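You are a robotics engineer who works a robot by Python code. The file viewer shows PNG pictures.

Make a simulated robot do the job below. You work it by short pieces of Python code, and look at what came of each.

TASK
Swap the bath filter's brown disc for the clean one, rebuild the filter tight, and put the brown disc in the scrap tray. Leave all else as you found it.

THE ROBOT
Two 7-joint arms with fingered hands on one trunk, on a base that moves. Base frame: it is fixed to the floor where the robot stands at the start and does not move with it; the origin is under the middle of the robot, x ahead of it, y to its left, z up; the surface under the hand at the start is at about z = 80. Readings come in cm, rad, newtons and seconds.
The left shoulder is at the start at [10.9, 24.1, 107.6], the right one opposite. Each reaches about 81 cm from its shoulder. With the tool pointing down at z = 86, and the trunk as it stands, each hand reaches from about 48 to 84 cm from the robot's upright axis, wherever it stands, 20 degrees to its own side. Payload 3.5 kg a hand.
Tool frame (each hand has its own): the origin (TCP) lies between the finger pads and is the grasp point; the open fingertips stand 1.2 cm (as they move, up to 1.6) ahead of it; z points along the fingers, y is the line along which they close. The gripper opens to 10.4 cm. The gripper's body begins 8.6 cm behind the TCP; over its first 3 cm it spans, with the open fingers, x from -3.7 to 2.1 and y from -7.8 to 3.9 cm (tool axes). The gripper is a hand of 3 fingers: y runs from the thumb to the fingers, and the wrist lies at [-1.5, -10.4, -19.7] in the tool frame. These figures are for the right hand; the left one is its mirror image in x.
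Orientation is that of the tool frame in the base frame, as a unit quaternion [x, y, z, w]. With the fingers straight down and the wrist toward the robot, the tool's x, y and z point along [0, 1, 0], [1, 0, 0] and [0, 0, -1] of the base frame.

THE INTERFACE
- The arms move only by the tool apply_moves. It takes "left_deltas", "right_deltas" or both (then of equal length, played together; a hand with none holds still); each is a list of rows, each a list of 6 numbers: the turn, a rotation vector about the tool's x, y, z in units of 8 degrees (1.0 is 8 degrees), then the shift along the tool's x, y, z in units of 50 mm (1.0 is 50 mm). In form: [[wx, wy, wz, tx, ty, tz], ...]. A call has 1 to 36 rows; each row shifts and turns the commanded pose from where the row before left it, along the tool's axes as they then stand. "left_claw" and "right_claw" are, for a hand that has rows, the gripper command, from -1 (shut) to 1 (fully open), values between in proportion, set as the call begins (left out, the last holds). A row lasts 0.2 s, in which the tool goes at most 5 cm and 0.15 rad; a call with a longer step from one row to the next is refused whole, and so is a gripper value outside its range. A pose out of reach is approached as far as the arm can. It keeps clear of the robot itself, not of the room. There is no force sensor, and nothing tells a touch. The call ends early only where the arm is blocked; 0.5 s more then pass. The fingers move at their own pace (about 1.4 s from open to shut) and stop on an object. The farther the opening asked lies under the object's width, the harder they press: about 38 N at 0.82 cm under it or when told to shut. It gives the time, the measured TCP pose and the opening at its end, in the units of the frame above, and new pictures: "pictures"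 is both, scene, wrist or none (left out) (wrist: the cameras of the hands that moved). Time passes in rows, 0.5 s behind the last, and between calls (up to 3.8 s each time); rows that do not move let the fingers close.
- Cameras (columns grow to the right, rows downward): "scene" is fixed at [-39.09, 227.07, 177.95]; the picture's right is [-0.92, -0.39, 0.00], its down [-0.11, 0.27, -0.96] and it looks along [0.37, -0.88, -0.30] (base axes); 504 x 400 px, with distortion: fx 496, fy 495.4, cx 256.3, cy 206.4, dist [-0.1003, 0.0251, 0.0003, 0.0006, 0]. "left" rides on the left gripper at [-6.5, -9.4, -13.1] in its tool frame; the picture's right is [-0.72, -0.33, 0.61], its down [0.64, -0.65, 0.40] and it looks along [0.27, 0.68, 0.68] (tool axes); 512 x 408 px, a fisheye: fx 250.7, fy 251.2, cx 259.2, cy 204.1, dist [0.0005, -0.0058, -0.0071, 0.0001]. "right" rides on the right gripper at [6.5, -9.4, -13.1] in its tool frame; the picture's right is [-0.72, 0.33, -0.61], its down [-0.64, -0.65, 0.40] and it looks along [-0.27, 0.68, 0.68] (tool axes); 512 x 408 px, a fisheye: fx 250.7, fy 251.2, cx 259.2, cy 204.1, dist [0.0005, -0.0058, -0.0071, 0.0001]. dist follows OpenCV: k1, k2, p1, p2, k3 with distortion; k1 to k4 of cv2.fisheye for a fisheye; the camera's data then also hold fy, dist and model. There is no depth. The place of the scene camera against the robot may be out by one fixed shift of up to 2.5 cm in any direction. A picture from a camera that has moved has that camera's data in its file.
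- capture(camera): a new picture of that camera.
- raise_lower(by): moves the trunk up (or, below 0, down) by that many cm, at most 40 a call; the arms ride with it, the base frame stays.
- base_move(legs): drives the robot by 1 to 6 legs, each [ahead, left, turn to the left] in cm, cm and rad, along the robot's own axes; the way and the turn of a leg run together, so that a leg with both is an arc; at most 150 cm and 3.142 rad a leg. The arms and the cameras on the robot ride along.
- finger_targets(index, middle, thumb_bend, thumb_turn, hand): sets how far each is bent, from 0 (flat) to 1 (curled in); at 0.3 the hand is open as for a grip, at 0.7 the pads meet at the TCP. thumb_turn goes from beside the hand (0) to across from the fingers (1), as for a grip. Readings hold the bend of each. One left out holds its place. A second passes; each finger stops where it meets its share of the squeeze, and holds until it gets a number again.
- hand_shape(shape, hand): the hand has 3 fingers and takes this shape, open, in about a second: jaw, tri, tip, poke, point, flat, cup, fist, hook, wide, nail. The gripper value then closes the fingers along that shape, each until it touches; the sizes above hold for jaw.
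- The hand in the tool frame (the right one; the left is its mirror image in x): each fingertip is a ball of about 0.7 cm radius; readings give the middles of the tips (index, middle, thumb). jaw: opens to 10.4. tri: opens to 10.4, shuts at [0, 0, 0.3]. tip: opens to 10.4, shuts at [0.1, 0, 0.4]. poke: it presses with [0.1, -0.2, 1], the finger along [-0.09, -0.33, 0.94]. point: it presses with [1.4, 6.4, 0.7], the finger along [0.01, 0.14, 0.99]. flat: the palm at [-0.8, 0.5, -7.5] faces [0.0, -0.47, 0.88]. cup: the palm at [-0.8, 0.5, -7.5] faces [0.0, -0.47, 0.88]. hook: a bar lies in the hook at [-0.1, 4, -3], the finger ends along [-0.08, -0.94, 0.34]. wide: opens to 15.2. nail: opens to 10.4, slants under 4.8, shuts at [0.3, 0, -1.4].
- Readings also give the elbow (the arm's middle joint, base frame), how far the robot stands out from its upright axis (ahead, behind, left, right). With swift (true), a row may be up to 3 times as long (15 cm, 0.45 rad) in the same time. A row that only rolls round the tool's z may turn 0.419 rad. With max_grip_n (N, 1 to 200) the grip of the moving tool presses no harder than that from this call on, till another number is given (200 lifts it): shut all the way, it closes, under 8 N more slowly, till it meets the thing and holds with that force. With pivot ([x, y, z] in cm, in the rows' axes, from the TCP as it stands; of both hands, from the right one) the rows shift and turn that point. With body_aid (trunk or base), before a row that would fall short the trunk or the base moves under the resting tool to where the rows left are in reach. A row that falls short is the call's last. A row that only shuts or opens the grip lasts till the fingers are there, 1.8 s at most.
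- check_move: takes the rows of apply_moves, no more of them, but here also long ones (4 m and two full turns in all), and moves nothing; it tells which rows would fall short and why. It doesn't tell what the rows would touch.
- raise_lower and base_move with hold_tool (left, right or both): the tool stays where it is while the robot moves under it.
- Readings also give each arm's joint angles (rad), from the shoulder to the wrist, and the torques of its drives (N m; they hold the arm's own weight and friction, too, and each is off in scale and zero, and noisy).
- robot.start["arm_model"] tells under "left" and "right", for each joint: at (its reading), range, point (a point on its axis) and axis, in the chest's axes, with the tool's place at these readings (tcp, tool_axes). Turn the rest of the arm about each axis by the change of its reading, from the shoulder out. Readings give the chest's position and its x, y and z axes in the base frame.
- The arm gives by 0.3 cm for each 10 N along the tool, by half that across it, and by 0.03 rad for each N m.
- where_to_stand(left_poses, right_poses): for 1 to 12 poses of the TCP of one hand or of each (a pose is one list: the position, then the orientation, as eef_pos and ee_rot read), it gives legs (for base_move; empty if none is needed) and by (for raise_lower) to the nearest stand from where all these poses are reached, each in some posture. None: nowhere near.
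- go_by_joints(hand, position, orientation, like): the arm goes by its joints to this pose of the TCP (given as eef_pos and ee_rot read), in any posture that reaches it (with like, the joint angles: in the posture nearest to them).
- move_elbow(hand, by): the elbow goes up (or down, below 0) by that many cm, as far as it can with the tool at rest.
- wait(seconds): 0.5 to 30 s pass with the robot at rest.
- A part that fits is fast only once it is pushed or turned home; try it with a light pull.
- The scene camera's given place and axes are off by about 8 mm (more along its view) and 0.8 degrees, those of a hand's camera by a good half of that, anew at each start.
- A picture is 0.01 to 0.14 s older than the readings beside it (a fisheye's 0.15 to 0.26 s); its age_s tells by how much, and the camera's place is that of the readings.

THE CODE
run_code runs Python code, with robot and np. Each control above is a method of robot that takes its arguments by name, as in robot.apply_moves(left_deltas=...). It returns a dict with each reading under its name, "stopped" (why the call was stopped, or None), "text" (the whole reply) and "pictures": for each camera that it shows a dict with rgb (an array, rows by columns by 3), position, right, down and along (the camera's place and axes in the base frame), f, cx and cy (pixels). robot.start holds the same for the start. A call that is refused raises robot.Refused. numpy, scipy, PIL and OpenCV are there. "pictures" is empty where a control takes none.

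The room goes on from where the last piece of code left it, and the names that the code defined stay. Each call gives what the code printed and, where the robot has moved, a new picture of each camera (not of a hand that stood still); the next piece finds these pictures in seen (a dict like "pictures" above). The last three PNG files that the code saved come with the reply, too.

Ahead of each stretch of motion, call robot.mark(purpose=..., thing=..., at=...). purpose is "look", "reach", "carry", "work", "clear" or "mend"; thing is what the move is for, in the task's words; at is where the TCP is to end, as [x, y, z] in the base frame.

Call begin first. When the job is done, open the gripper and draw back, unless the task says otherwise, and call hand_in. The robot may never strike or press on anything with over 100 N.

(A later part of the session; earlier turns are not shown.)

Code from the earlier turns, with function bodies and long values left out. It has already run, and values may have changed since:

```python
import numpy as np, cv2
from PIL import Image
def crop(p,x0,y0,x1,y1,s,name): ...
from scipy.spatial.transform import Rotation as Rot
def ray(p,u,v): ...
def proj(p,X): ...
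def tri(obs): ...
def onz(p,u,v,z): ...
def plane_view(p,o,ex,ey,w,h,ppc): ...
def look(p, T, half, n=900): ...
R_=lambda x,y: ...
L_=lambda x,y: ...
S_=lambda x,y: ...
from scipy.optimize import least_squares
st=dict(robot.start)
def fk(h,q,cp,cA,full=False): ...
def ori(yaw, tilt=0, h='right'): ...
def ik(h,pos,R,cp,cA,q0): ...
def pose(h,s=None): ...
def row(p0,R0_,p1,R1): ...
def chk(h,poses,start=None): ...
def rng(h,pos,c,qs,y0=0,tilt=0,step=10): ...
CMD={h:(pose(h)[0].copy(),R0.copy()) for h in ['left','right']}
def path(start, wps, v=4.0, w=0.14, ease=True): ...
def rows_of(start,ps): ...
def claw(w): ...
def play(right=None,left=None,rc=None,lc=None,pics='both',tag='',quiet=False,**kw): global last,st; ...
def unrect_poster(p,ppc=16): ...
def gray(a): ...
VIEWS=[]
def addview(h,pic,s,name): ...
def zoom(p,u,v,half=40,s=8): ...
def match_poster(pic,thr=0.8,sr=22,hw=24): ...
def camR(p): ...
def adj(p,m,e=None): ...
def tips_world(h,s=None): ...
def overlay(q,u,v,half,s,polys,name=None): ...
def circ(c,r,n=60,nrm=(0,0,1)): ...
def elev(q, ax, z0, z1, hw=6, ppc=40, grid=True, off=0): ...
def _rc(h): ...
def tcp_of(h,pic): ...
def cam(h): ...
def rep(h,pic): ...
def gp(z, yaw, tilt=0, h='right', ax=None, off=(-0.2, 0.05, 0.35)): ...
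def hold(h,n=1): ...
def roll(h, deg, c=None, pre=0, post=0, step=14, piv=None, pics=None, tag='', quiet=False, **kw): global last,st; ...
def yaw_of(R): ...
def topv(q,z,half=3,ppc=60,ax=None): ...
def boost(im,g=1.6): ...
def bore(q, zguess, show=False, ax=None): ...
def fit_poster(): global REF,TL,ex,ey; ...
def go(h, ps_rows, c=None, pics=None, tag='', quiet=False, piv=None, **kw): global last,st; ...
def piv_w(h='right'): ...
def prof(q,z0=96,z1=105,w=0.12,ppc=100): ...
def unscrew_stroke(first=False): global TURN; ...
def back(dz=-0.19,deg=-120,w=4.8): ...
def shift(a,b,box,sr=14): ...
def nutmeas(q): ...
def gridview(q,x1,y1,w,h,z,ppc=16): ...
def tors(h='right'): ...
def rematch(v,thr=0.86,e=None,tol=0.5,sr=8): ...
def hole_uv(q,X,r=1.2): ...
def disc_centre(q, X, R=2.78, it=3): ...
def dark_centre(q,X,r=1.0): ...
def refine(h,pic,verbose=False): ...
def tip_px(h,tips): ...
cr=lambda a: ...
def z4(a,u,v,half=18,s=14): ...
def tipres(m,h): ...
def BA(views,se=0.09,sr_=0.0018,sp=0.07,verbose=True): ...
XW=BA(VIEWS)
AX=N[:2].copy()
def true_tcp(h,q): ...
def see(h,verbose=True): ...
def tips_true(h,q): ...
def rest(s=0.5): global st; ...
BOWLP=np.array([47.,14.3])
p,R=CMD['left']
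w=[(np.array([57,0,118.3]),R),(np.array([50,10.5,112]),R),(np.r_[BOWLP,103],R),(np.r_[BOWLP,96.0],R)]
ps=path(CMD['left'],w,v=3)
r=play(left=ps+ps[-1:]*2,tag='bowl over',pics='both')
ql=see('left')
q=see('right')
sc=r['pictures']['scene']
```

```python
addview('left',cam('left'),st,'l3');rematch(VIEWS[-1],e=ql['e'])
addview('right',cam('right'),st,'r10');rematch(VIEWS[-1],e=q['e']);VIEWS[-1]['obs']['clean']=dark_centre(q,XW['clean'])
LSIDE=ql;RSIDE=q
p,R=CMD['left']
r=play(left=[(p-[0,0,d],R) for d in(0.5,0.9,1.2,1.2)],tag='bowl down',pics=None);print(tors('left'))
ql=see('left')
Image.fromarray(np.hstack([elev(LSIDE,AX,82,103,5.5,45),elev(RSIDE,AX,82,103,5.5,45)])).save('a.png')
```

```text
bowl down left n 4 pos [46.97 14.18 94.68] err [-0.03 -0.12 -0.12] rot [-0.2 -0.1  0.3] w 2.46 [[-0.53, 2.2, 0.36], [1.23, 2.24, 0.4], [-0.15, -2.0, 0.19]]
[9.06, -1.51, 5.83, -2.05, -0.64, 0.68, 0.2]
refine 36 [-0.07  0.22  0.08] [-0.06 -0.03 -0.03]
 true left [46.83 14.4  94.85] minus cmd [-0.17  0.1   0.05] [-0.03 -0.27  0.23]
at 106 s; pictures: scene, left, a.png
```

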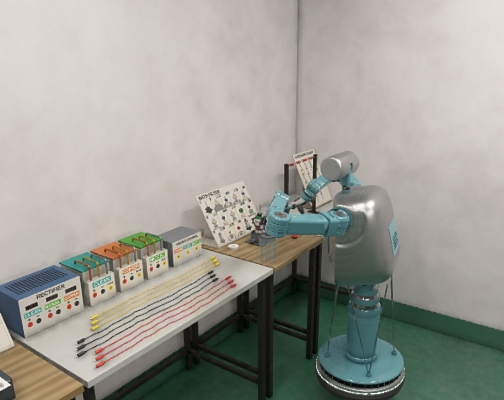

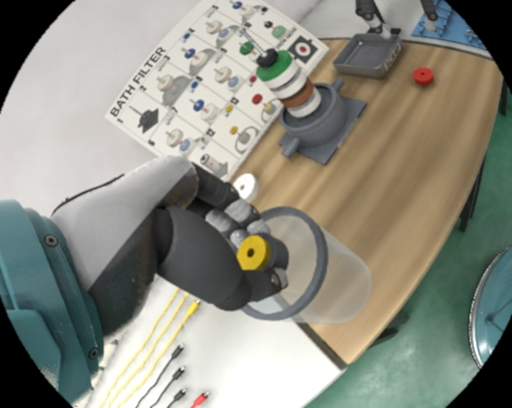

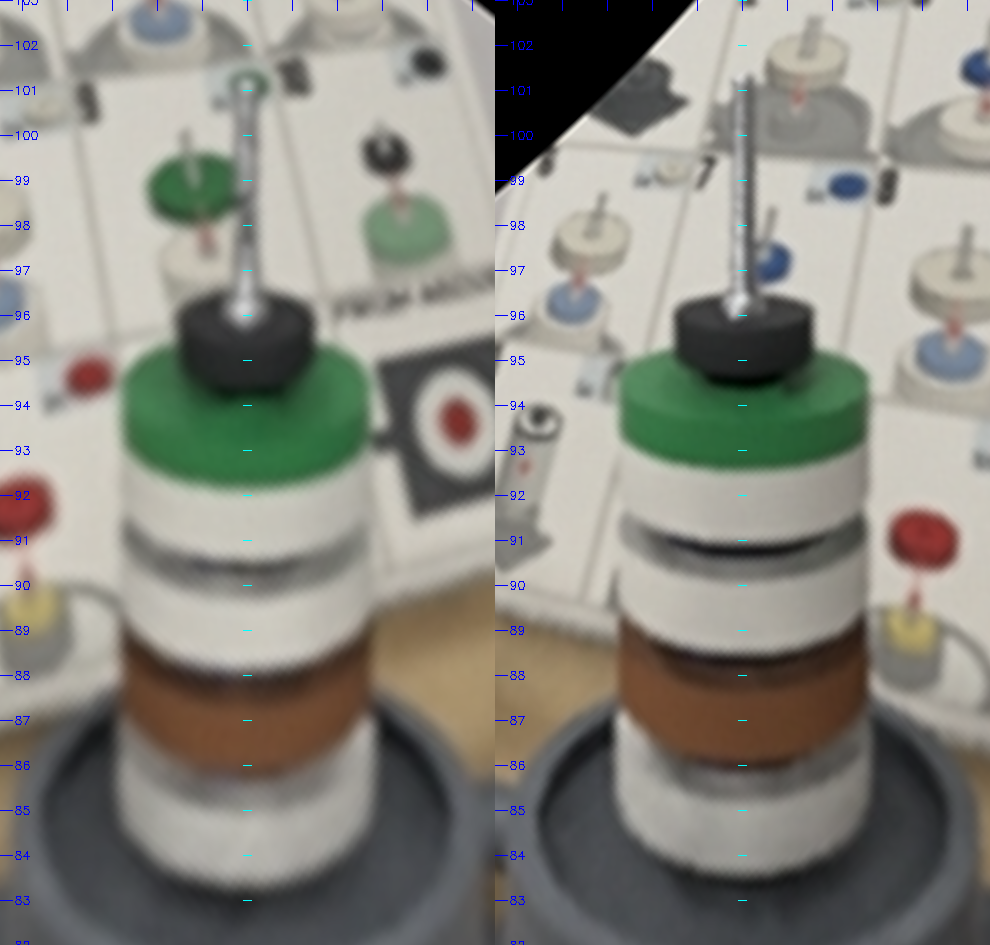

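```python
BOWLDOWN=(CMD['left'][0].copy(),CMD['left'][1].copy());BOWLDOWN_true=(ql['tcp'],ql['R'])
robot.mark(purpose='clear',thing='clear bowl',at=[47,14.3,101])
p,R=CMD['left']
r=play(left=hold('left',3)+path(CMD['left'],[(p+[0,0,6.5],R)],v=3),lc=claw(5.6),tag='let go',pics='both')
cp=np.array(st['chest position']);cA=np.array(st['chest axes'])
def ik_fix(h,pos,R,j3,q0):
    def f(x):
        q=np.r_[x[:2],j3,x[2:]];p,Rt=fk(h,q,cp,cA);return np.r_[p-pos,30*Rot.from_matrix(Rt@R.T).as_rotvec()]
    s=least_squares(f,np.r_[q0[:2],q0[3:]],method='lm',max_nfev=200);return np.r_[s.x[:2],j3,s.x[2:]],np.linalg.norm(s.fun)
q0=np.array([1.9,0.5,-1.2,1.5,-1.9,1.3,-2.3])
for j3 in [-0.4,-1.0,-1.6,-2.2]:
    q=q0.copy();out=[]
    for y in [0,30,60,90,110]:
        q,e=ik_fix('right',*gp(95.7,y),j3,q);out.append((y,q.round(1).tolist(),round(e,1)))
    print(j3);[print('   ',o) for o in out]
```

```text
let go left n 7 pos [ 46.81  14.43 101.07] err [-0.19  0.13 -0.23] rot [-0.1 -0.3  0.3] w 5.64 [[-0.59, 3.45, 0.38], [1.06, 3.48, 0.36], [-0.07, -3.58, 0.27]]
-0.4
    (0, [1.3, -0.1, -0.4, 1.7, -3.1, 2.1, -2.7], np.float64(0.0))
    (30, [1.3, 0.1, -0.4, 1.7, -2.6, 1.9, -3.0], np.float64(0.0))
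    (60, [1.4, 0.1, -0.4, 1.5, -2.2, 1.8, -3.4], np.float64(0.0))
    (90, [1.5, 0.1, -0.4, 1.1, -2.0, 1.9, -4.0], np.float64(0.0))
    (110, [1.6, 0.0, -0.4, 0.8, -1.9, 2.0, -4.4], np.float64(0.0))
-1.0
    (0, [1.6, 0.3, -1.0, 1.7, -2.4, 1.8, -2.1], np.float64(0.0))
    (30, [1.6, 0.5, -1.0, 1.7, -2.1, 1.5, -2.6], np.float64(0.0))
    (60, [1.7, 0.5, -1.0, 1.5, -1.7, 1.4, -3.3], np.float64(0.0))
    (90, [1.7, 0.4, -1.0, 1.1, -1.4, 1.6, -3.9], np.float64(0.0))
    (110, [1.8, 0.2, -1.0, 0.8, -1.4, 1.8, -4.4], np.float64(0.0))
-1.6
    (0, [2.1, 0.5, -1.6, 1.7, -2.0, 1.4, -1.9], np.float64(0.0))
    (30, [2.1, 0.6, -1.6, 1.7, -1.7, 1.1, -2.5], np.float64(0.0))
    (60, [2.0, 0.6, -1.6, 1.5, -1.3, 1.0, -3.3], np.float64(0.0))
    (90, [2.0, 0.4, -1.6, 1.1, -0.9, 1.3, -4.1], np.float64(0.0))
    (110, [2.0, 0.3, -1.6, 0.8, -0.8, 1.6, -4.5], np.float64(0.0))
-2.2
    (0, [2.5, 0.3, -2.2, 1.7, -1.6, 1.0, -1.8], np.float64(0.0))
    (30, [2.5, 0.4, -2.2, 1.7, -1.4, 0.7, -2.5], np.float64(0.0))
    (60, [2.4, 0.5, -2.2, 1.5, -0.8, 0.7, -3.6], np.float64(0.0))
    (90, [2.3, 0.3, -2.2, 1.1, -0.4, 1.1, -4.3], np.float64(0.0))
    (110, [2.2, 0.2, -2.2, 0.8, -0.3, 1.4, -4.7], np.float64(0.0))
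at 109 s; pictures: scene, left
```

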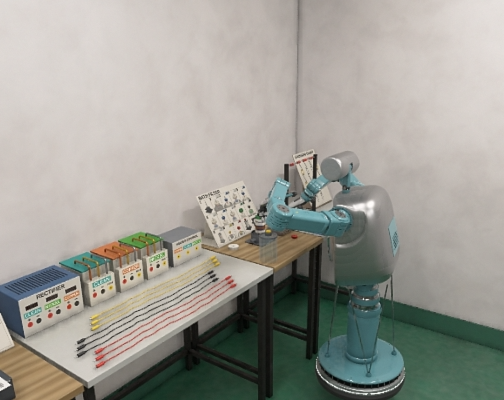

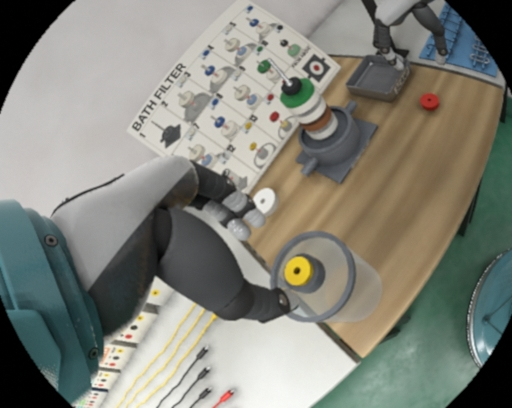

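```python
rest();ql=see('left');addview('left',cam('left'),st,'l4');rematch(VIEWS[-1],e=ql['e']);VIEWS[-1]['obs']['clean']=dark_centre(ql,XW['clean'])
XW=BA(VIEWS);N=XW['nut'];AX=N[:2].copy()
print(chk('right',[([50,-16,103],ori(-10)),gp(103.5,-70),gp(95.7,-80),gp(95.7,-85),gp(95.7,-90),gp(95.7,-95),gp(95.7,-100)],CMD['right'])['text'].split('\n')[0])
print(chk('right',[([50,-16,103],ori(-10)),gp(103.5,-70),gp(95.7,-80),gp(95.7,0),gp(95.7,40),gp(95.7,45),gp(95.7,50),gp(95.7,55)],CMD['right'])['text'].split('\n')[0])
```

```text
refine 36 [-0.09 -0.01 -0.05] [-0.08 -0.01 -0.18]
 true left [ 46.86  14.42 101.01] minus cmd [-0.14  0.12 -0.29] [ 0.04 -0.19  0.16]
right [0.1  0.2  0.31] [-0.58  0.3   0.08] sd [0.04 0.04 0.06] [0.06 0.06 0.06] [[-0.2, -0.2], [-0.0, -0.4]]
left [ 0.02 -0.24 -0.6 ] [0.03 0.3  0.3 ] sd [0.04 0.04 0.07] [0.07 0.07 0.07] [[-0.2, -0.6], [0.1, -0.5]]
r0 42 rms 0.04 [-0.05 -0.11  0.09] [ 0.01 -0.08  0.13]
l0 42 rms 0.06 [-0.06 -0.07 -0.08] [-0.06  0.06  0.18]
r1 46 rms 0.06 [-0.05 -0.01  0.02] [-0.14 -0.04  0.06]
r2 29 rms 0.06 [ 0.1   0.04 -0.  ] [-0.05  0.23  0.07]
r3 27 rms 0.04 [-0.03 -0.07 -0.04] [-0.06  0.02 -0.05]
r4 33 rms 0.07 [ 0.03 -0.    0.1 ] [ 0.1  -0.27 -0.41]
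r5 18 rms 0.07 [ 0.12  0.13 -0.01] [-0.08 -0.03  0.06]
r6 27 rms 0.04 [ 0.08 -0.05  0.07] [ 0.07  0.06 -0.19]
r7 21 rms 0.06 [-0.13 -0.11  0.01] [0.09 0.01 0.11]
r8 17 rms 0.04 [ 0.24 -0.01  0.03] [-0.02  0.01  0.06]
l1 21 rms 0.06 [-0.08  0.22 -0.03] [0.08 0.06 0.01]
r9 19 rms 0.03 [-0.02 -0.06  0.  ] [0.01 0.06 0.04]
l2 18 rms 0.04 [-0.19  0.04 -0.04] [ 0.06  0.01 -0.01]
l3 37 rms 0.05 [ 0.06  0.05 -0.12] [ 0.09  0.11 -0.03]
r10 26 rms 0.03 [0.03 0.02 0.02] [0.05 0.03 0.1 ]
l4 38 rms 0.05 [-0.05 -0.02 -0.02] [-0.09 -0.01 -0.11]
clean [70.17  7.12 81.35] [0.05 0.05 0.08]
nut [ 60.87  -7.93 101.48] [0.04 0.03 0.07]
every row is in reach
right hand would fall short: row 8 (row 8: joint 7 at its end (1 is at the shoulder); short by 0.1 cm and 0.087 rad; another posture of the arm reaches the last pose; with body_aid the robot looks for a place from which the rows are in reach)
at 110 s; pictures: scene
```

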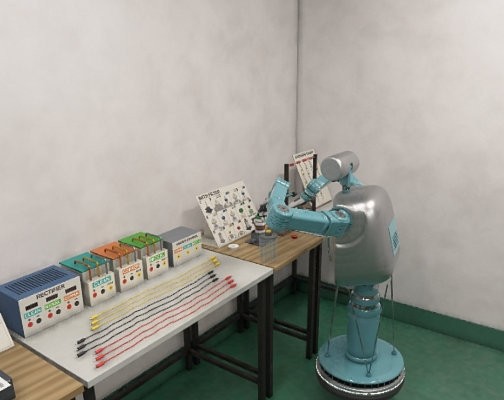

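```python
robot.mark(purpose='reach',thing='black nut on the disc stack',at=gp(95.65,-92)[0].round(1).tolist())
ps=path(CMD['right'],[([48,-17.5,100],ori(-12)),([55,-12.5,105],ori(-45)),gp(104.5,-75),gp(100,-86),gp(95.65,-92)])
r=play(right=ps+ps[-1:],rc=claw(4.8),tag='black pre',pics='both')
q=see('right');ql=see('left');print(tips_true('right',q).round(2),tors(),st['right_joint angles'])
Image.fromarray(np.hstack([elev(q,AX,89,104,5,50),elev(ql,AX,89,104,5,50)])).save('a.png')
```

```text
black pre right n 16 pos [61.21 -7.91 95.97] err [ 0.14 -0.02 -0.03] rot [-0.1  0.2  0.1] w 4.84 [[0.64, 3.15, 0.41], [-1.06, 3.09, 0.3], [-0.03, -3.24, 0.24]]
refine 17 [ 0.03 -0.1   0.11] [ 0.03 -0.19  0.29]
 true right [61.22 -7.97 96.12] minus cmd [ 0.14 -0.08  0.12] [0.02 0.08 0.29]
refine 24 [-0.02 -0.04 -0.04] [-0.08  0.03 -0.11]
 true left [ 46.9   14.42 101.02] minus cmd [-0.1   0.12 -0.28] [ 0.03 -0.17  0.24]
[[ 61.76 -11.14  95.71]
 [ 60.06 -11.03  95.83]
 [ 61.28  -4.74  95.89]] [16.89, 2.43, 2.2, -1.97, -0.64, 0.15, 0.22] [2.133, -0.183, -1.958, 0.7, -1.492, 2.009, -0.819]
at 113 s; pictures: scene, right, a.png
```

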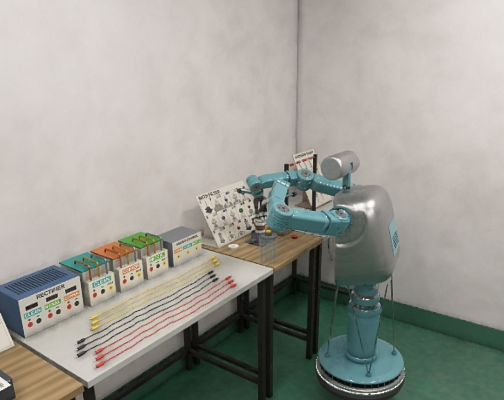

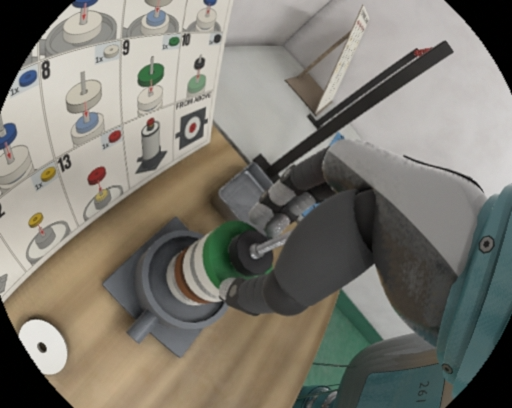

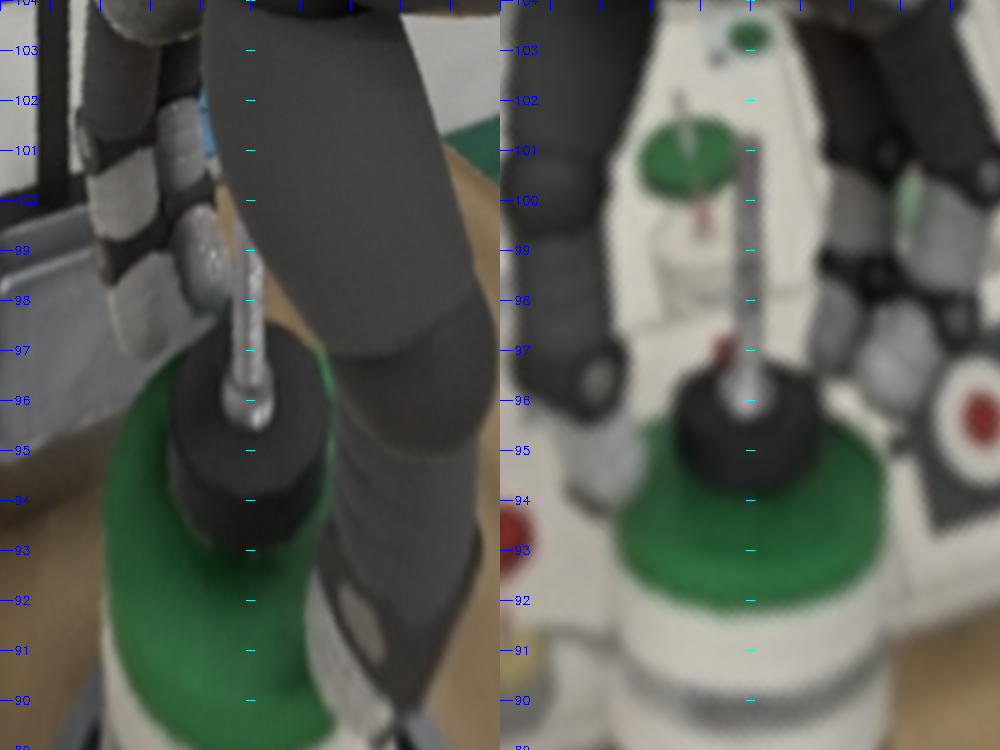

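```python
CMD['right']=(CMD['right'][0]+[0.1,-0.04,0.08],CMD['right'][1])
robot.mark(purpose='work',thing='black nut: unscrew it',at=gp(95.65,46)[0].round(1).tolist())
B0=q;BL0=ql
d=np.r_[AX,95.65]-piv_w()
go('right',[('d',d),('w',4),('r',(24,8)),('r',(114,20)),('w',1)],c=-1,tag='black 1',max_grip_n=200);TB=138
q=see('right');ql=see('left',False);print(tors())
BE=[q];BEL=[ql]
Image.fromarray(np.hstack([elev(q,AX,91,101,3.5,80),elev(ql,AX,91,101,3.5,80)])).save('a.png')
```

```text
black 1 right yaw 46.9 pos [60.57 -6.97 96.1 ] err [-0.12  0.86  0.1 ] rot [ 0.4 -0.2  0.9] w 0.88 [[0.47, 0.62, 0.08], [-1.07, 1.5, 0.43], [1.05, 0.58, -0.42]]
refine 14 [ 0.19  0.09 -0.07] [0.02 0.06 0.09]
 true right [60.6  -6.79 96.02] minus cmd [-0.09  1.04  0.02] [ 0.45 -0.18  0.96]
[17.16, 10.92, 3.19, -3.75, -2.37, 2.2, -0.53]
at 117 s; pictures: scene, right, a.png
```

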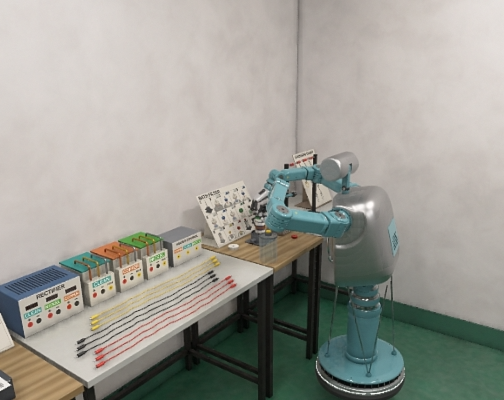

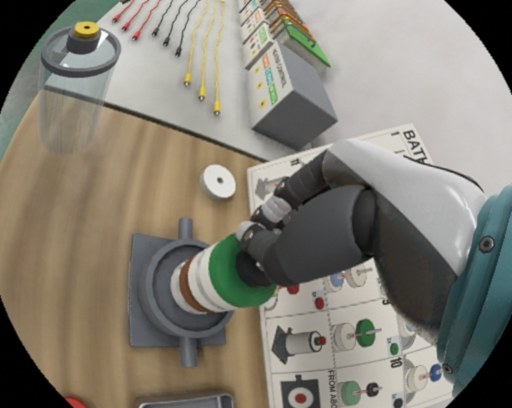

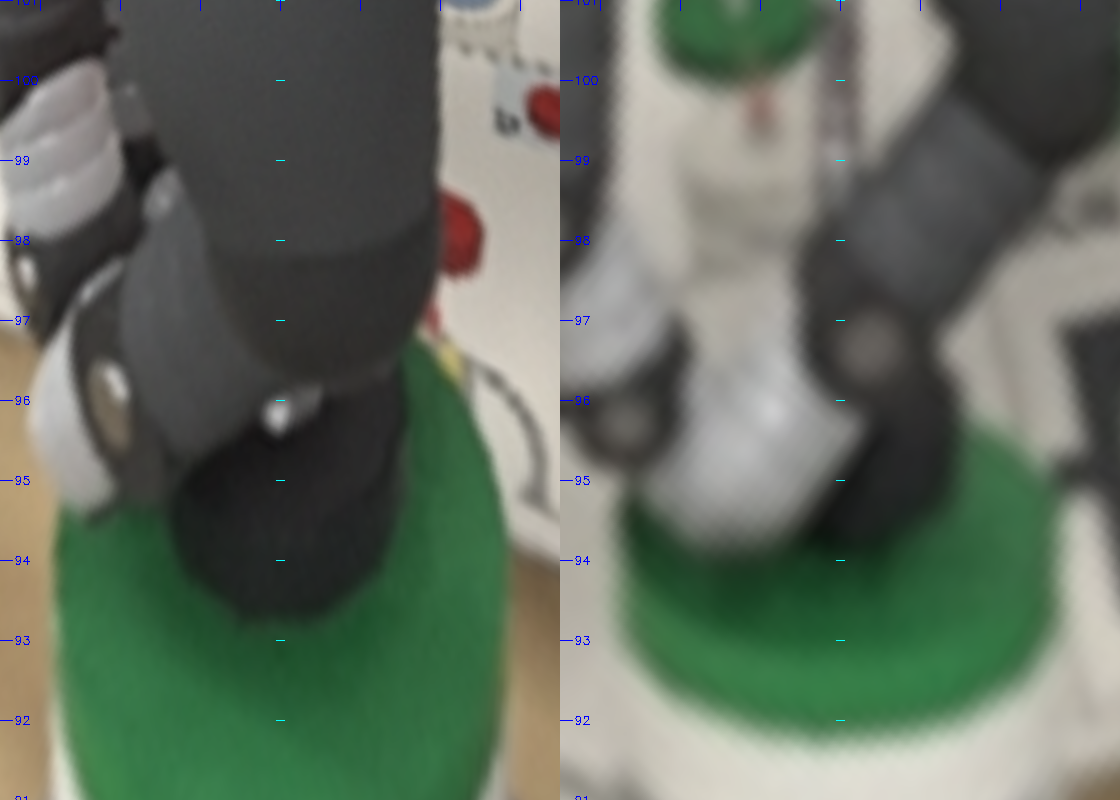

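```python
robot.mark(purpose='mend',thing='black nut: free the slipped thumb',at=(CMD['right'][0]+CMD['right'][1]@[2.4,1.0,0]).round(1).tolist())
p,R=CMD['right'];BP=(p.copy(),R.copy())
r=play(right=[(p+R@[1.3,0.8,0],R),(p+R@[2.4,1.0,0],R)],tag='off',pics=None,max_grip_n=12);print(tors())
r=play(right=hold('right',2),rc=claw(5.2),tag='open',pics='both');print(tors())
rest();q=see('right');ql=see('left',False)
Image.fromarray(np.hstack([elev(q,AX,91,103,4,70),elev(ql,AX,91,103,4,70)])).save('a.png')
Image.fromarray(np.hstack([boost(topv(x,96.1,2.5,100),2.5) for x in (B0,q)])).save('b.png')
```

```text
off right n 2 pos [59.6  -5.56 96.09] err [-0.06 -0.12  0.09] rot [ 0.2 -0.1  0.5] w 0.44 [[0.48, 0.64, 0.33], [-0.97, 0.54, 0.15], [0.8, 0.37, -0.13]]
[16.23, 2.0, 6.04, -1.72, -0.21, -0.13, 0.2]
open right n 2 pos [59.7  -5.72 96.09] err [ 0.04 -0.28  0.09] rot [0.1 0.1 0.2] w 4.9 [[0.57, 3.4, 0.35], [-1.1, 3.29, 0.37], [-0.07, -3.45, 0.3]]
[15.95, -0.34, 6.51, -1.33, -0.12, -0.57, 0.17]
refine 10 [ 0.15  0.01 -0.03] [0.01 0.   0.1 ]
 true right [59.74 -5.41 96.  ] minus cmd [ 0.08  0.04 -0.  ] [0.07 0.09 0.12]
at 120 s; pictures: scene, right, a.png, b.png
```

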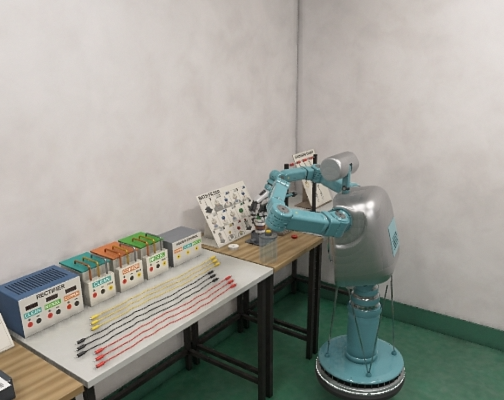

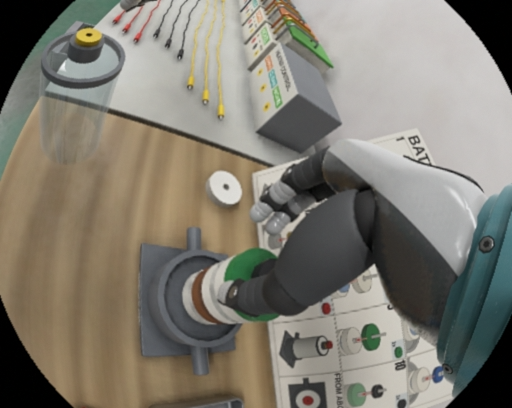

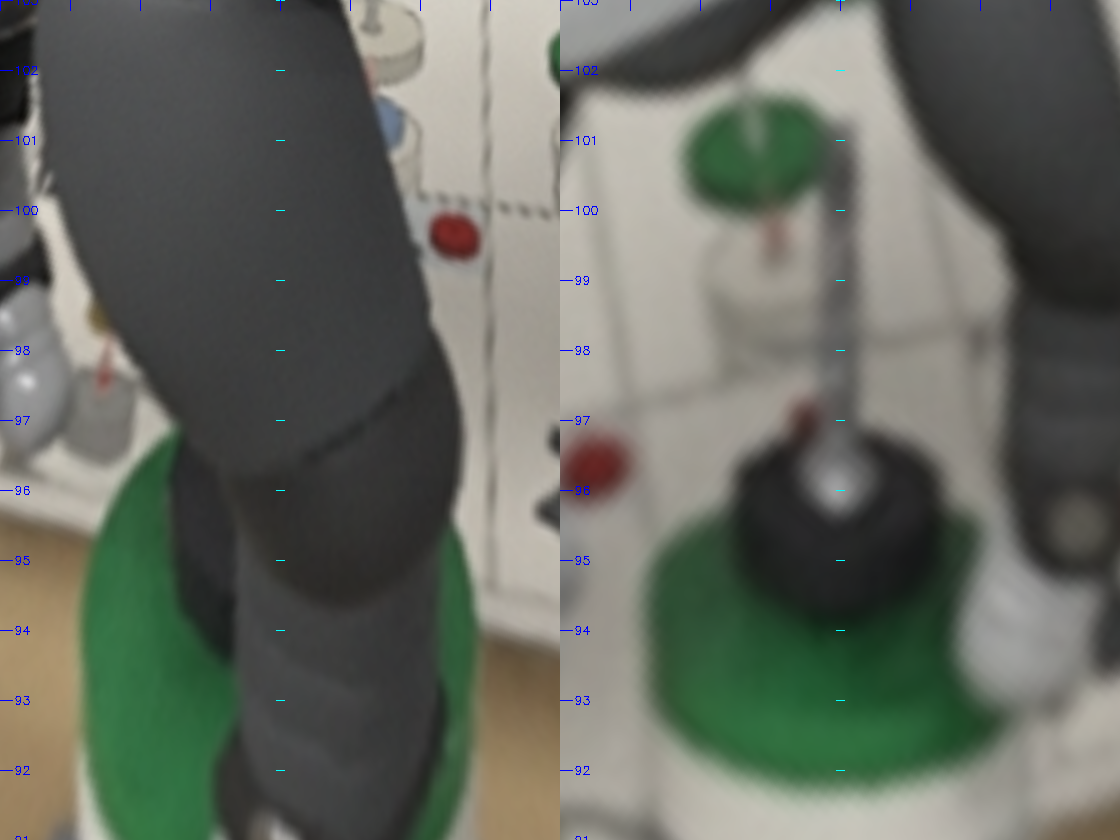

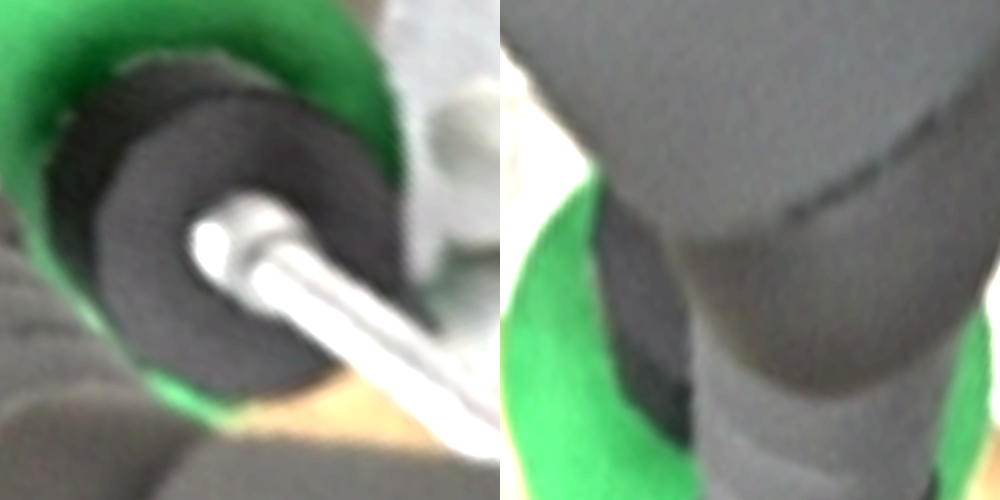

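```python
OFF=np.array([0.05,0.05,0.35])
robot.mark(purpose='mend',thing='black nut: grip it anew',at=gp(95.65,-92,off=OFF)[0].round(1).tolist())
p,R=CMD['right'];t=gp(95.65,46,off=OFF)[0]-[0.06,0.03,0];dt=R.T@(t-p)
go('right',[('d',R@[0.3*dt[0],dt[1],dt[2]]),('d',R@[0.7*dt[0],0,0]),('r',(-138,23)),('w',1)],tag='back')
q=see('right');print(q['R'].T@(np.r_[AX,95.65]-q['tcp']))
B1=q
Image.fromarray(np.hstack([boost(topv(x,96.1,2.5,130),2.5) for x in (B0,q)])).save('b.png')
Image.fromarray(np.hstack([boost(elev(x,AX,91,99,2.5,100),2) for x in (B0,q)])).save('a.png')
```

```text
back right yaw -92.1 pos [60.6  -7.91 95.92] err [-0.16  0.   -0.08] rot [ 0.1  0.1 -0.1] w 4.94 [[0.57, 3.4, 0.35], [-1.1, 3.29, 0.37], [-0.07, -3.45, 0.3]]
refine 16 [-0.02 -0.17  0.2 ] [ 0.07 -0.09 -0.14]
 true right [60.7  -8.06 96.1 ] minus cmd [-0.07 -0.15  0.1 ] [ 0.1   0.06 -0.17]
[ 0.17032658 -0.13515171  0.4514821 ]
at 122 s; pictures: scene, right, b.png, a.png
```

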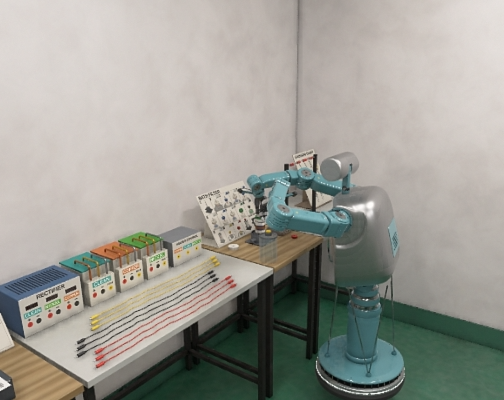

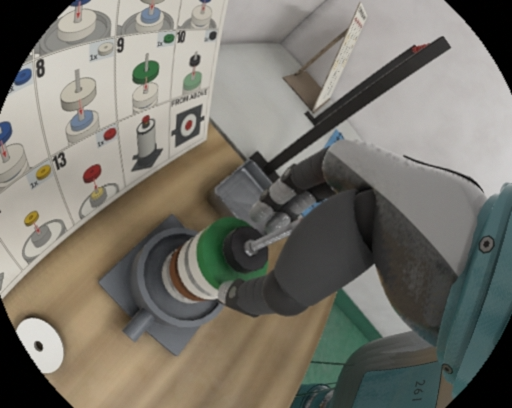

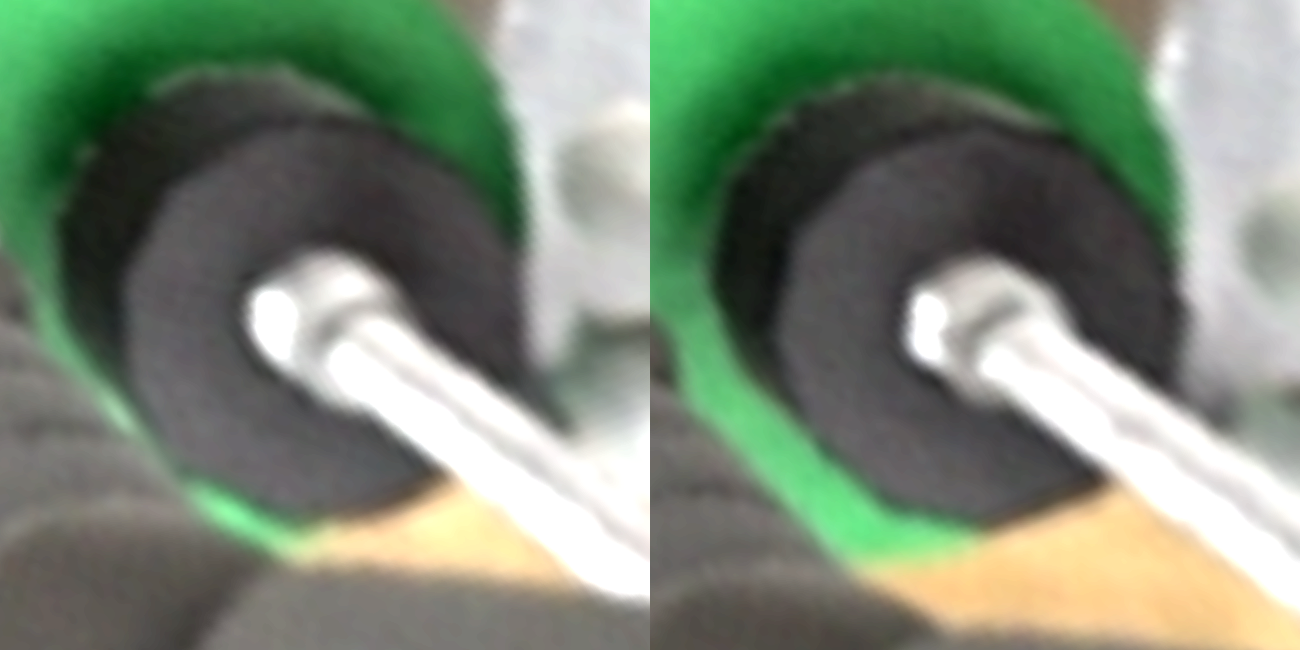

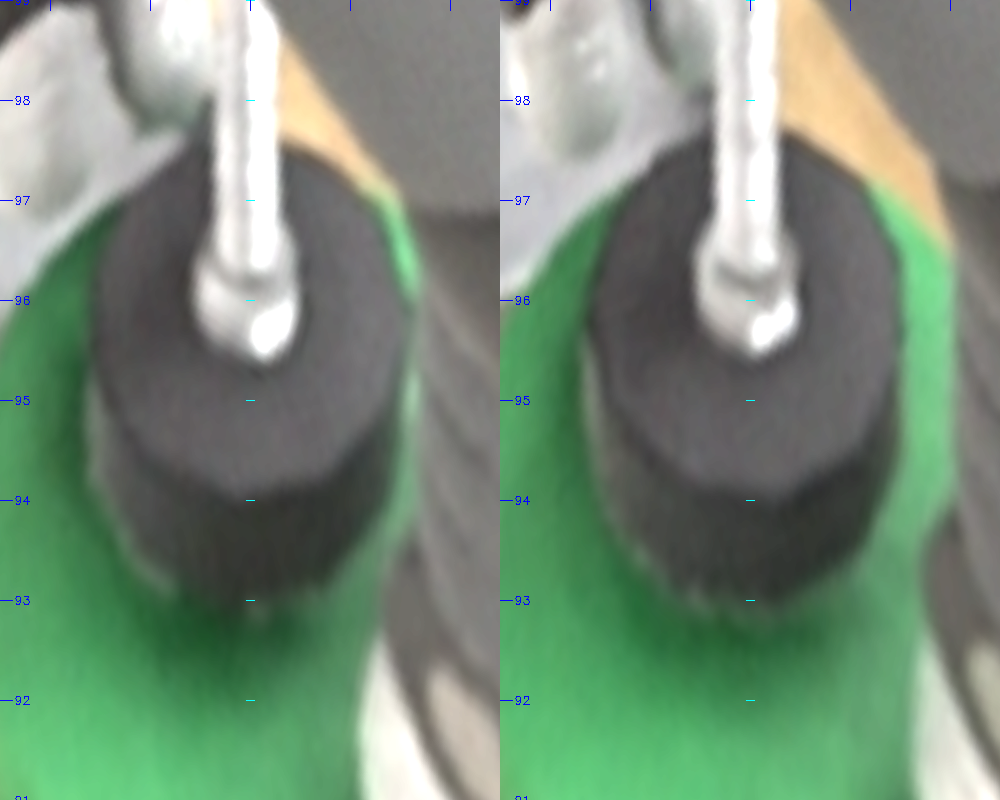

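```python
robot.mark(purpose='work',thing='black nut: unscrew it',at=gp(95.65,46)[0].round(1).tolist())
OFF=np.array([-0.05,0.05,0.35])
d=np.r_[AX,95.62]-piv_w();print(d)
go('right',[('d',d),('w',4),('r',(30,15))],c=-1,tag='black 2a',max_grip_n=20);print(tors())
if abs(st['right_fingertips'][2][0])<0.45 and st['right_width']>1.7:
    go('right',[('z',0.1),('r',(108,22)),('w',1)],tag='black 2b');TB+=138
    q=see('right');ql=see('left',False);print(tors(),q['R'].T@(np.r_[AX,95.65]-q['tcp']))
    BE=[q];BEL=[ql]
    Image.fromarray(np.hstack([boost(elev(q,AX,91,101,3.5,80)),boost(elev(ql,AX,91,101,3.5,80))])).save('a.png')
```

```text
[ 0.15993908  0.02651005 -0.03      ]
black 2a right yaw -61.8 pos [60.8  -7.88 96.  ] err [-0.09 -0.01  0.03] rot [-0.3 -0.3  0.2] w 2.27 [[0.71, 1.98, 0.43], [-1.18, 1.73, 0.35], [-0.12, -1.96, 0.28]]
[17.63, 2.56, 5.21, -2.22, -1.28, -0.53, 0.41]
black 2b right yaw 46.1 pos [61.05 -8.22 96.05] err [ 0.25 -0.28 -0.02] rot [-0.2 -0.7  0.1] w 2.13 [[0.67, 2.02, 0.38], [-1.09, 1.64, 0.37], [0.0, -1.87, 0.29]]
refine 8 [-0.3  -0.22  0.03] [ 0.35 -0.03 -0.48]
 true right [60.83 -8.33 96.05] minus cmd [ 0.02 -0.39 -0.02] [ 0.13 -0.63 -0.4 ]
[16.65, -3.05, 9.12, 0.15, 2.01, -1.14, 0.49] [0.24616624 0.31225973 0.39868718]
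at 126 s; pictures: scene, right, a.png
```

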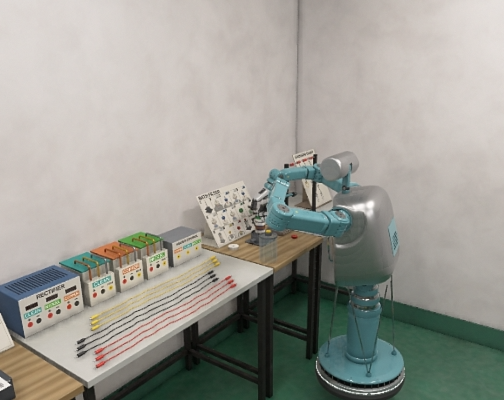

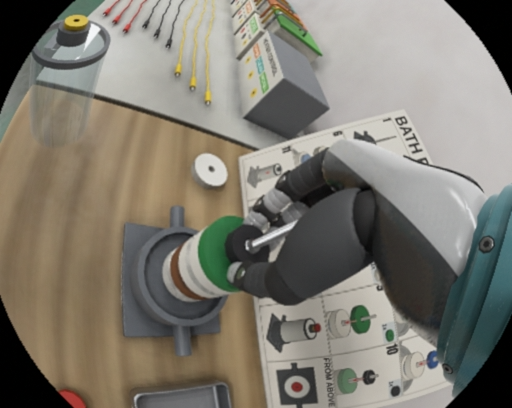

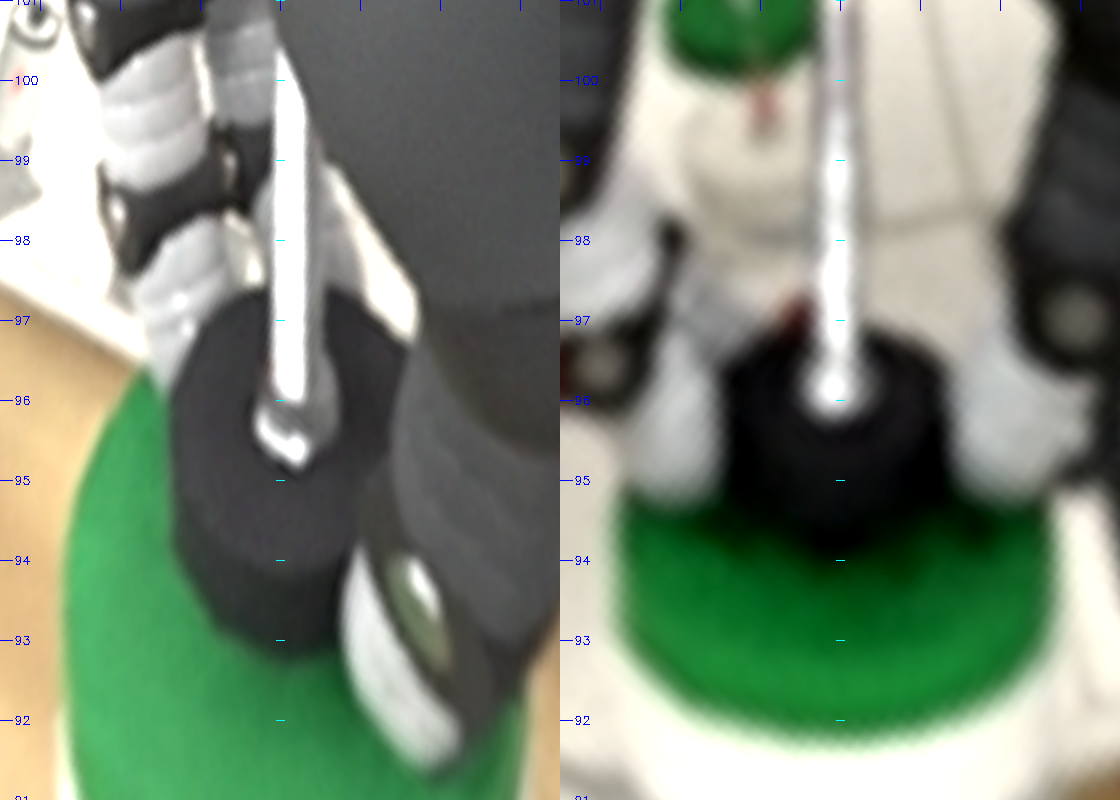

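```python
from scipy.ndimage import gaussian_filter1d as G
def blackmeas(ql):
    im=gray(elev(ql,AX,90,100,2,100,grid=False));z=100-(np.arange(1000)+.5)/100
    a=im[:,255:290].mean(1);m=(z>96.2)&(z<98.5);top=z[m][np.argmin(G(a,8,order=1)[m])]
    b=im[:,170:230].mean(1);m=(z>91.2)&(z<92.4);gb=z[m][np.argmax(G(b,8,order=1)[m])]
    return float(round(top,2)),float(round(gb,2)),float(round(top-gb,2))
print(blackmeas(BL0),blackmeas(BEL[-1]))
def bstroke(dzb,pull=0.3):
    global TB
    go('right',[('w',1),('z',dzb),('r',(-138,23))],c=claw(4.5),tag='back',quiet=True)
    go('right',[('w',1),('z',pull),('r',(138,22))],c=-1,tag='black');TB+=138
    ql=refine('left',cam('left'));BEL.append(ql);m=blackmeas(ql);print(TB,m,tors(),st['clock'])
    ok=abs(st['right_fingertips'][2][0])<0.55 and st['right_width']>1.7
    return m,ok
prev=blackmeas(BEL[-1])[2]
for k in range(3):
    m,ok=bstroke(-0.05 if k==0 else -0.245)
    if not ok or m[2]-prev>0.17: print('stop',ok);break
    prev=m[2]
Image.fromarray(np.hstack([elev(x,AX,91,100,2.5,70) for x in BEL[-4:]])).save('a.png')
```

```text
(96.72, 91.72, 4.99) (96.82, 91.7, 5.11)
black right yaw 46.2 pos [60.88 -8.11 96.3 ] err [ 0.08 -0.17 -0.02] rot [-0.  -0.6  0.2] w 2.06 [[0.72, 2.04, 0.53], [-1.16, 1.78, 0.43], [0.1, -1.9, 0.28]]
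414 (96.86, 91.72, 5.15) [16.67, 0.46, 7.8, -0.8, 0.86, -0.39, 0.23] 132.4
black right yaw 46.0 pos [61.08 -8.09 96.3 ] err [ 0.28 -0.15 -0.07] rot [-0.2 -0.7 -0. ] w 2.17 [[0.64, 1.93, 0.5], [-1.1, 1.61, 0.43], [-0.14, -2.05, 0.25]]
552 (96.94, 91.72, 5.22) [16.48, -0.87, 8.14, 0.36, 1.5, -0.52, 0.37] 139.0
black right yaw 46.1 pos [61.06 -8.   96.31] err [ 0.26 -0.06 -0.12] rot [ 0.2 -0.1  0.1] w 2.27 [[0.6, 1.96, 0.44], [-1.06, 1.72, 0.45], [-0.03, -2.02, 0.29]]
690 (97.0, 91.72, 5.28) [17.22, -0.83, 8.37, -0.64, 1.01, -0.76, 0.37] 145.9
at 146 s; pictures: scene, a.png
```

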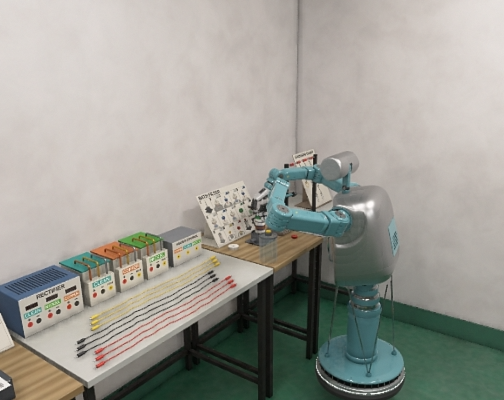

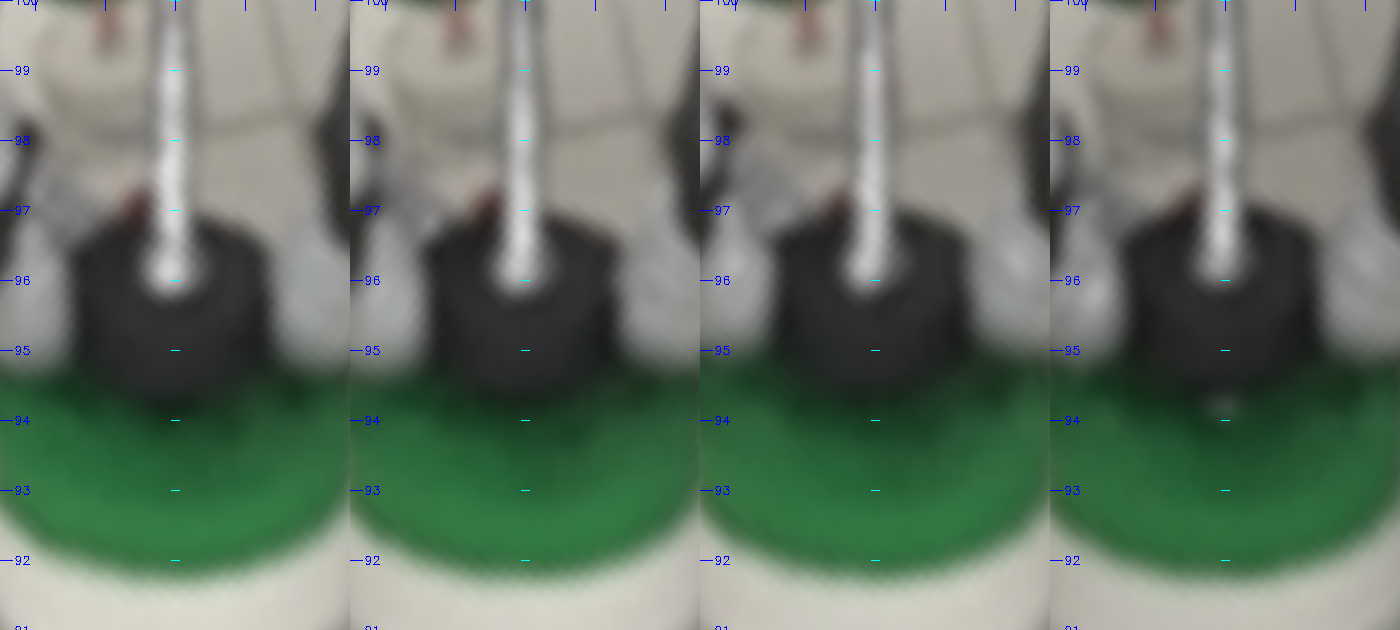

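```python
prev=blackmeas(BEL[-1])[2]
for k in range(5):
    m,ok=bstroke(-0.26 if k==0 else -0.26,0.32)
    if not ok or m[2]-prev>0.15: print('stop',ok);break
    prev=m[2]
Image.fromarray(np.hstack([elev(x,AX,91,100,2.5,70) for x in BEL[-4:]])).save('a.png')
```

```text
black right yaw 46.0 pos [60.83 -7.94 96.54] err [ 0.03 -0.    0.05] rot [ 0.1 -0.  -0. ] w 2.45 [[0.74, 2.0, 0.43], [-1.12, 1.79, 0.34], [-0.02, -1.95, 0.26]]
828 (97.04, 91.72, 5.32) [16.07, -0.73, 6.86, -1.09, 0.22, -0.58, 0.29] 152.4
black right yaw 46.3 pos [60.9  -8.03 96.32] err [ 0.1  -0.09 -0.23] rot [ 0.1 -0.3  0.3] w 2.32 [[0.53, 2.03, 0.46], [-1.12, 1.78, 0.41], [0.02, -1.96, 0.24]]
966 (97.1, 91.72, 5.38) [17.68, -1.32, 8.91, -0.87, 0.97, -0.68, 0.32] 159.1
black right yaw 46.6 pos [60.86 -8.05 96.48] err [ 0.06 -0.11 -0.13] rot [ 0.2 -0.7  0.6] w 2.17 [[0.78, 1.85, 0.45], [-1.2, 1.79, 0.27], [0.05, -1.97, 0.2]]
1104 (97.12, 91.72, 5.41) [18.19, 2.18, 8.25, -1.91, -0.15, -0.49, 0.06] 165.5
black right yaw 45.8 pos [61.04 -8.1  96.69] err [ 0.24 -0.16  0.02] rot [ 0.1 -0.4 -0.2] w 2.29 [[0.56, 1.94, 0.39], [-1.23, 1.73, 0.26], [-0.11, -2.07, 0.2]]
1242 (97.22, 91.74, 5.48) [17.51, -0.53, 7.89, -0.49, 0.87, -0.54, 0.34] 172.0
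black right yaw 45.8 pos [60.88 -8.02 96.61] err [ 0.08 -0.08 -0.12] rot [ 0.2 -0.2 -0.2] w 2.16 [[0.62, 1.84, 0.4], [-1.05, 1.8, 0.4], [0.04, -2.02, 0.27]]
1380 (97.26, 91.72, 5.53) [17.34, -0.57, 8.07, -1.18, 0.55, -0.69, 0.27] 178.5
at 179 s; pictures: scene, right, a.png
```

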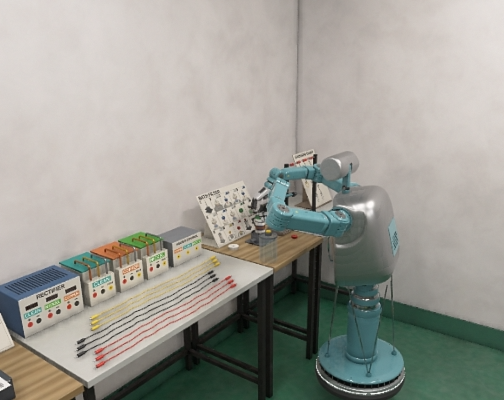

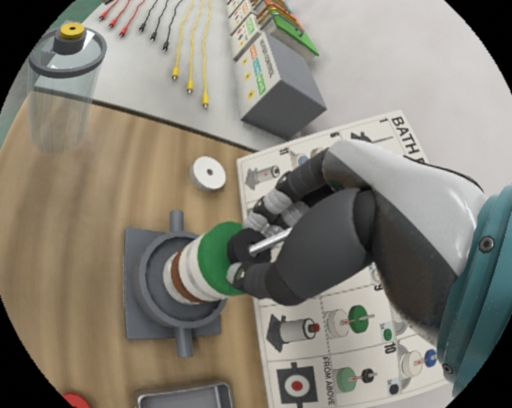

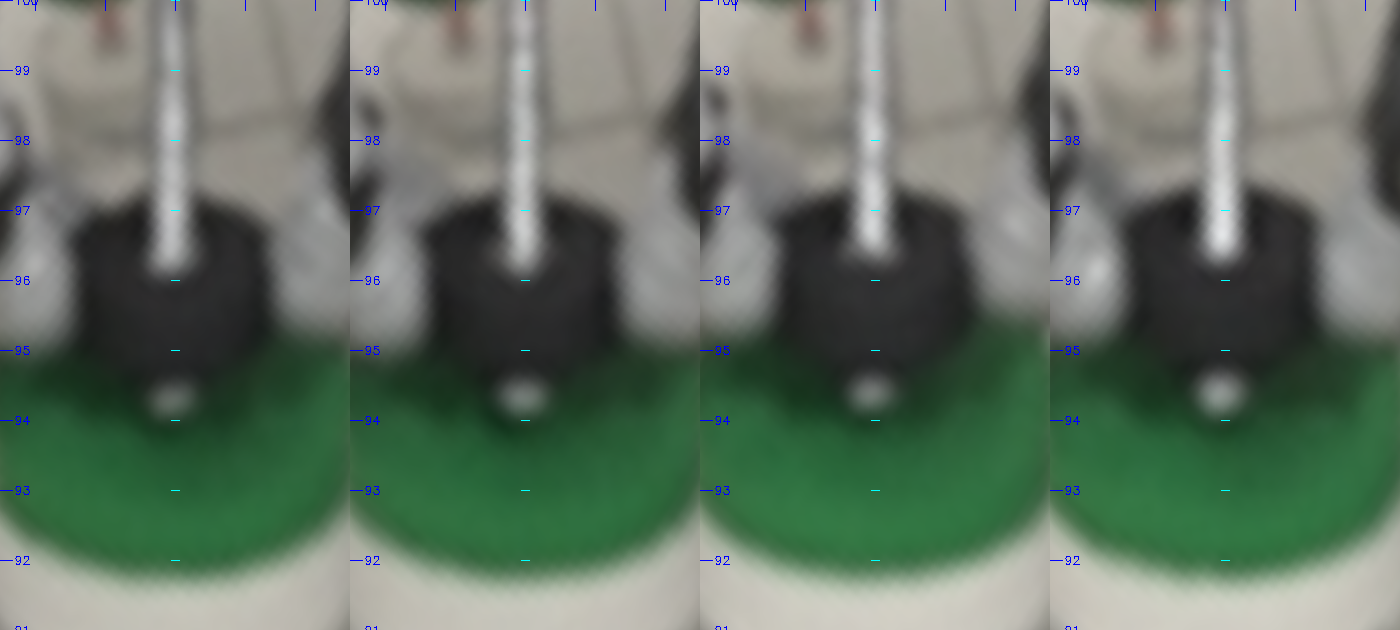

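```python
prev=blackmeas(BEL[-1])[2]
for k in range(4):
    m,ok=bstroke(-0.28 if k==0 else -0.29,0.35)
    if not ok or m[2]-prev>0.14: print('stop',ok);break
    prev=m[2]
Image.fromarray(np.hstack([elev(x,AX,91,100,2.5,70) for x in BEL[-4:]])).save('a.png')
```

```text
black right yaw 46.3 pos [60.98 -7.9  97.09] err [0.18 0.04 0.29] rot [ 0.1 -0.7  0.3] w 2.03 [[0.69, 1.79, 0.41], [-1.11, 1.69, 0.38], [-0.15, -2.03, 0.28]]
1518 (97.82, 91.74, 6.08) [15.0, -1.09, 7.02, -0.2, 1.45, -0.52, 0.33] 185.0
stop True
at 185 s; pictures: scene, right, a.png
```

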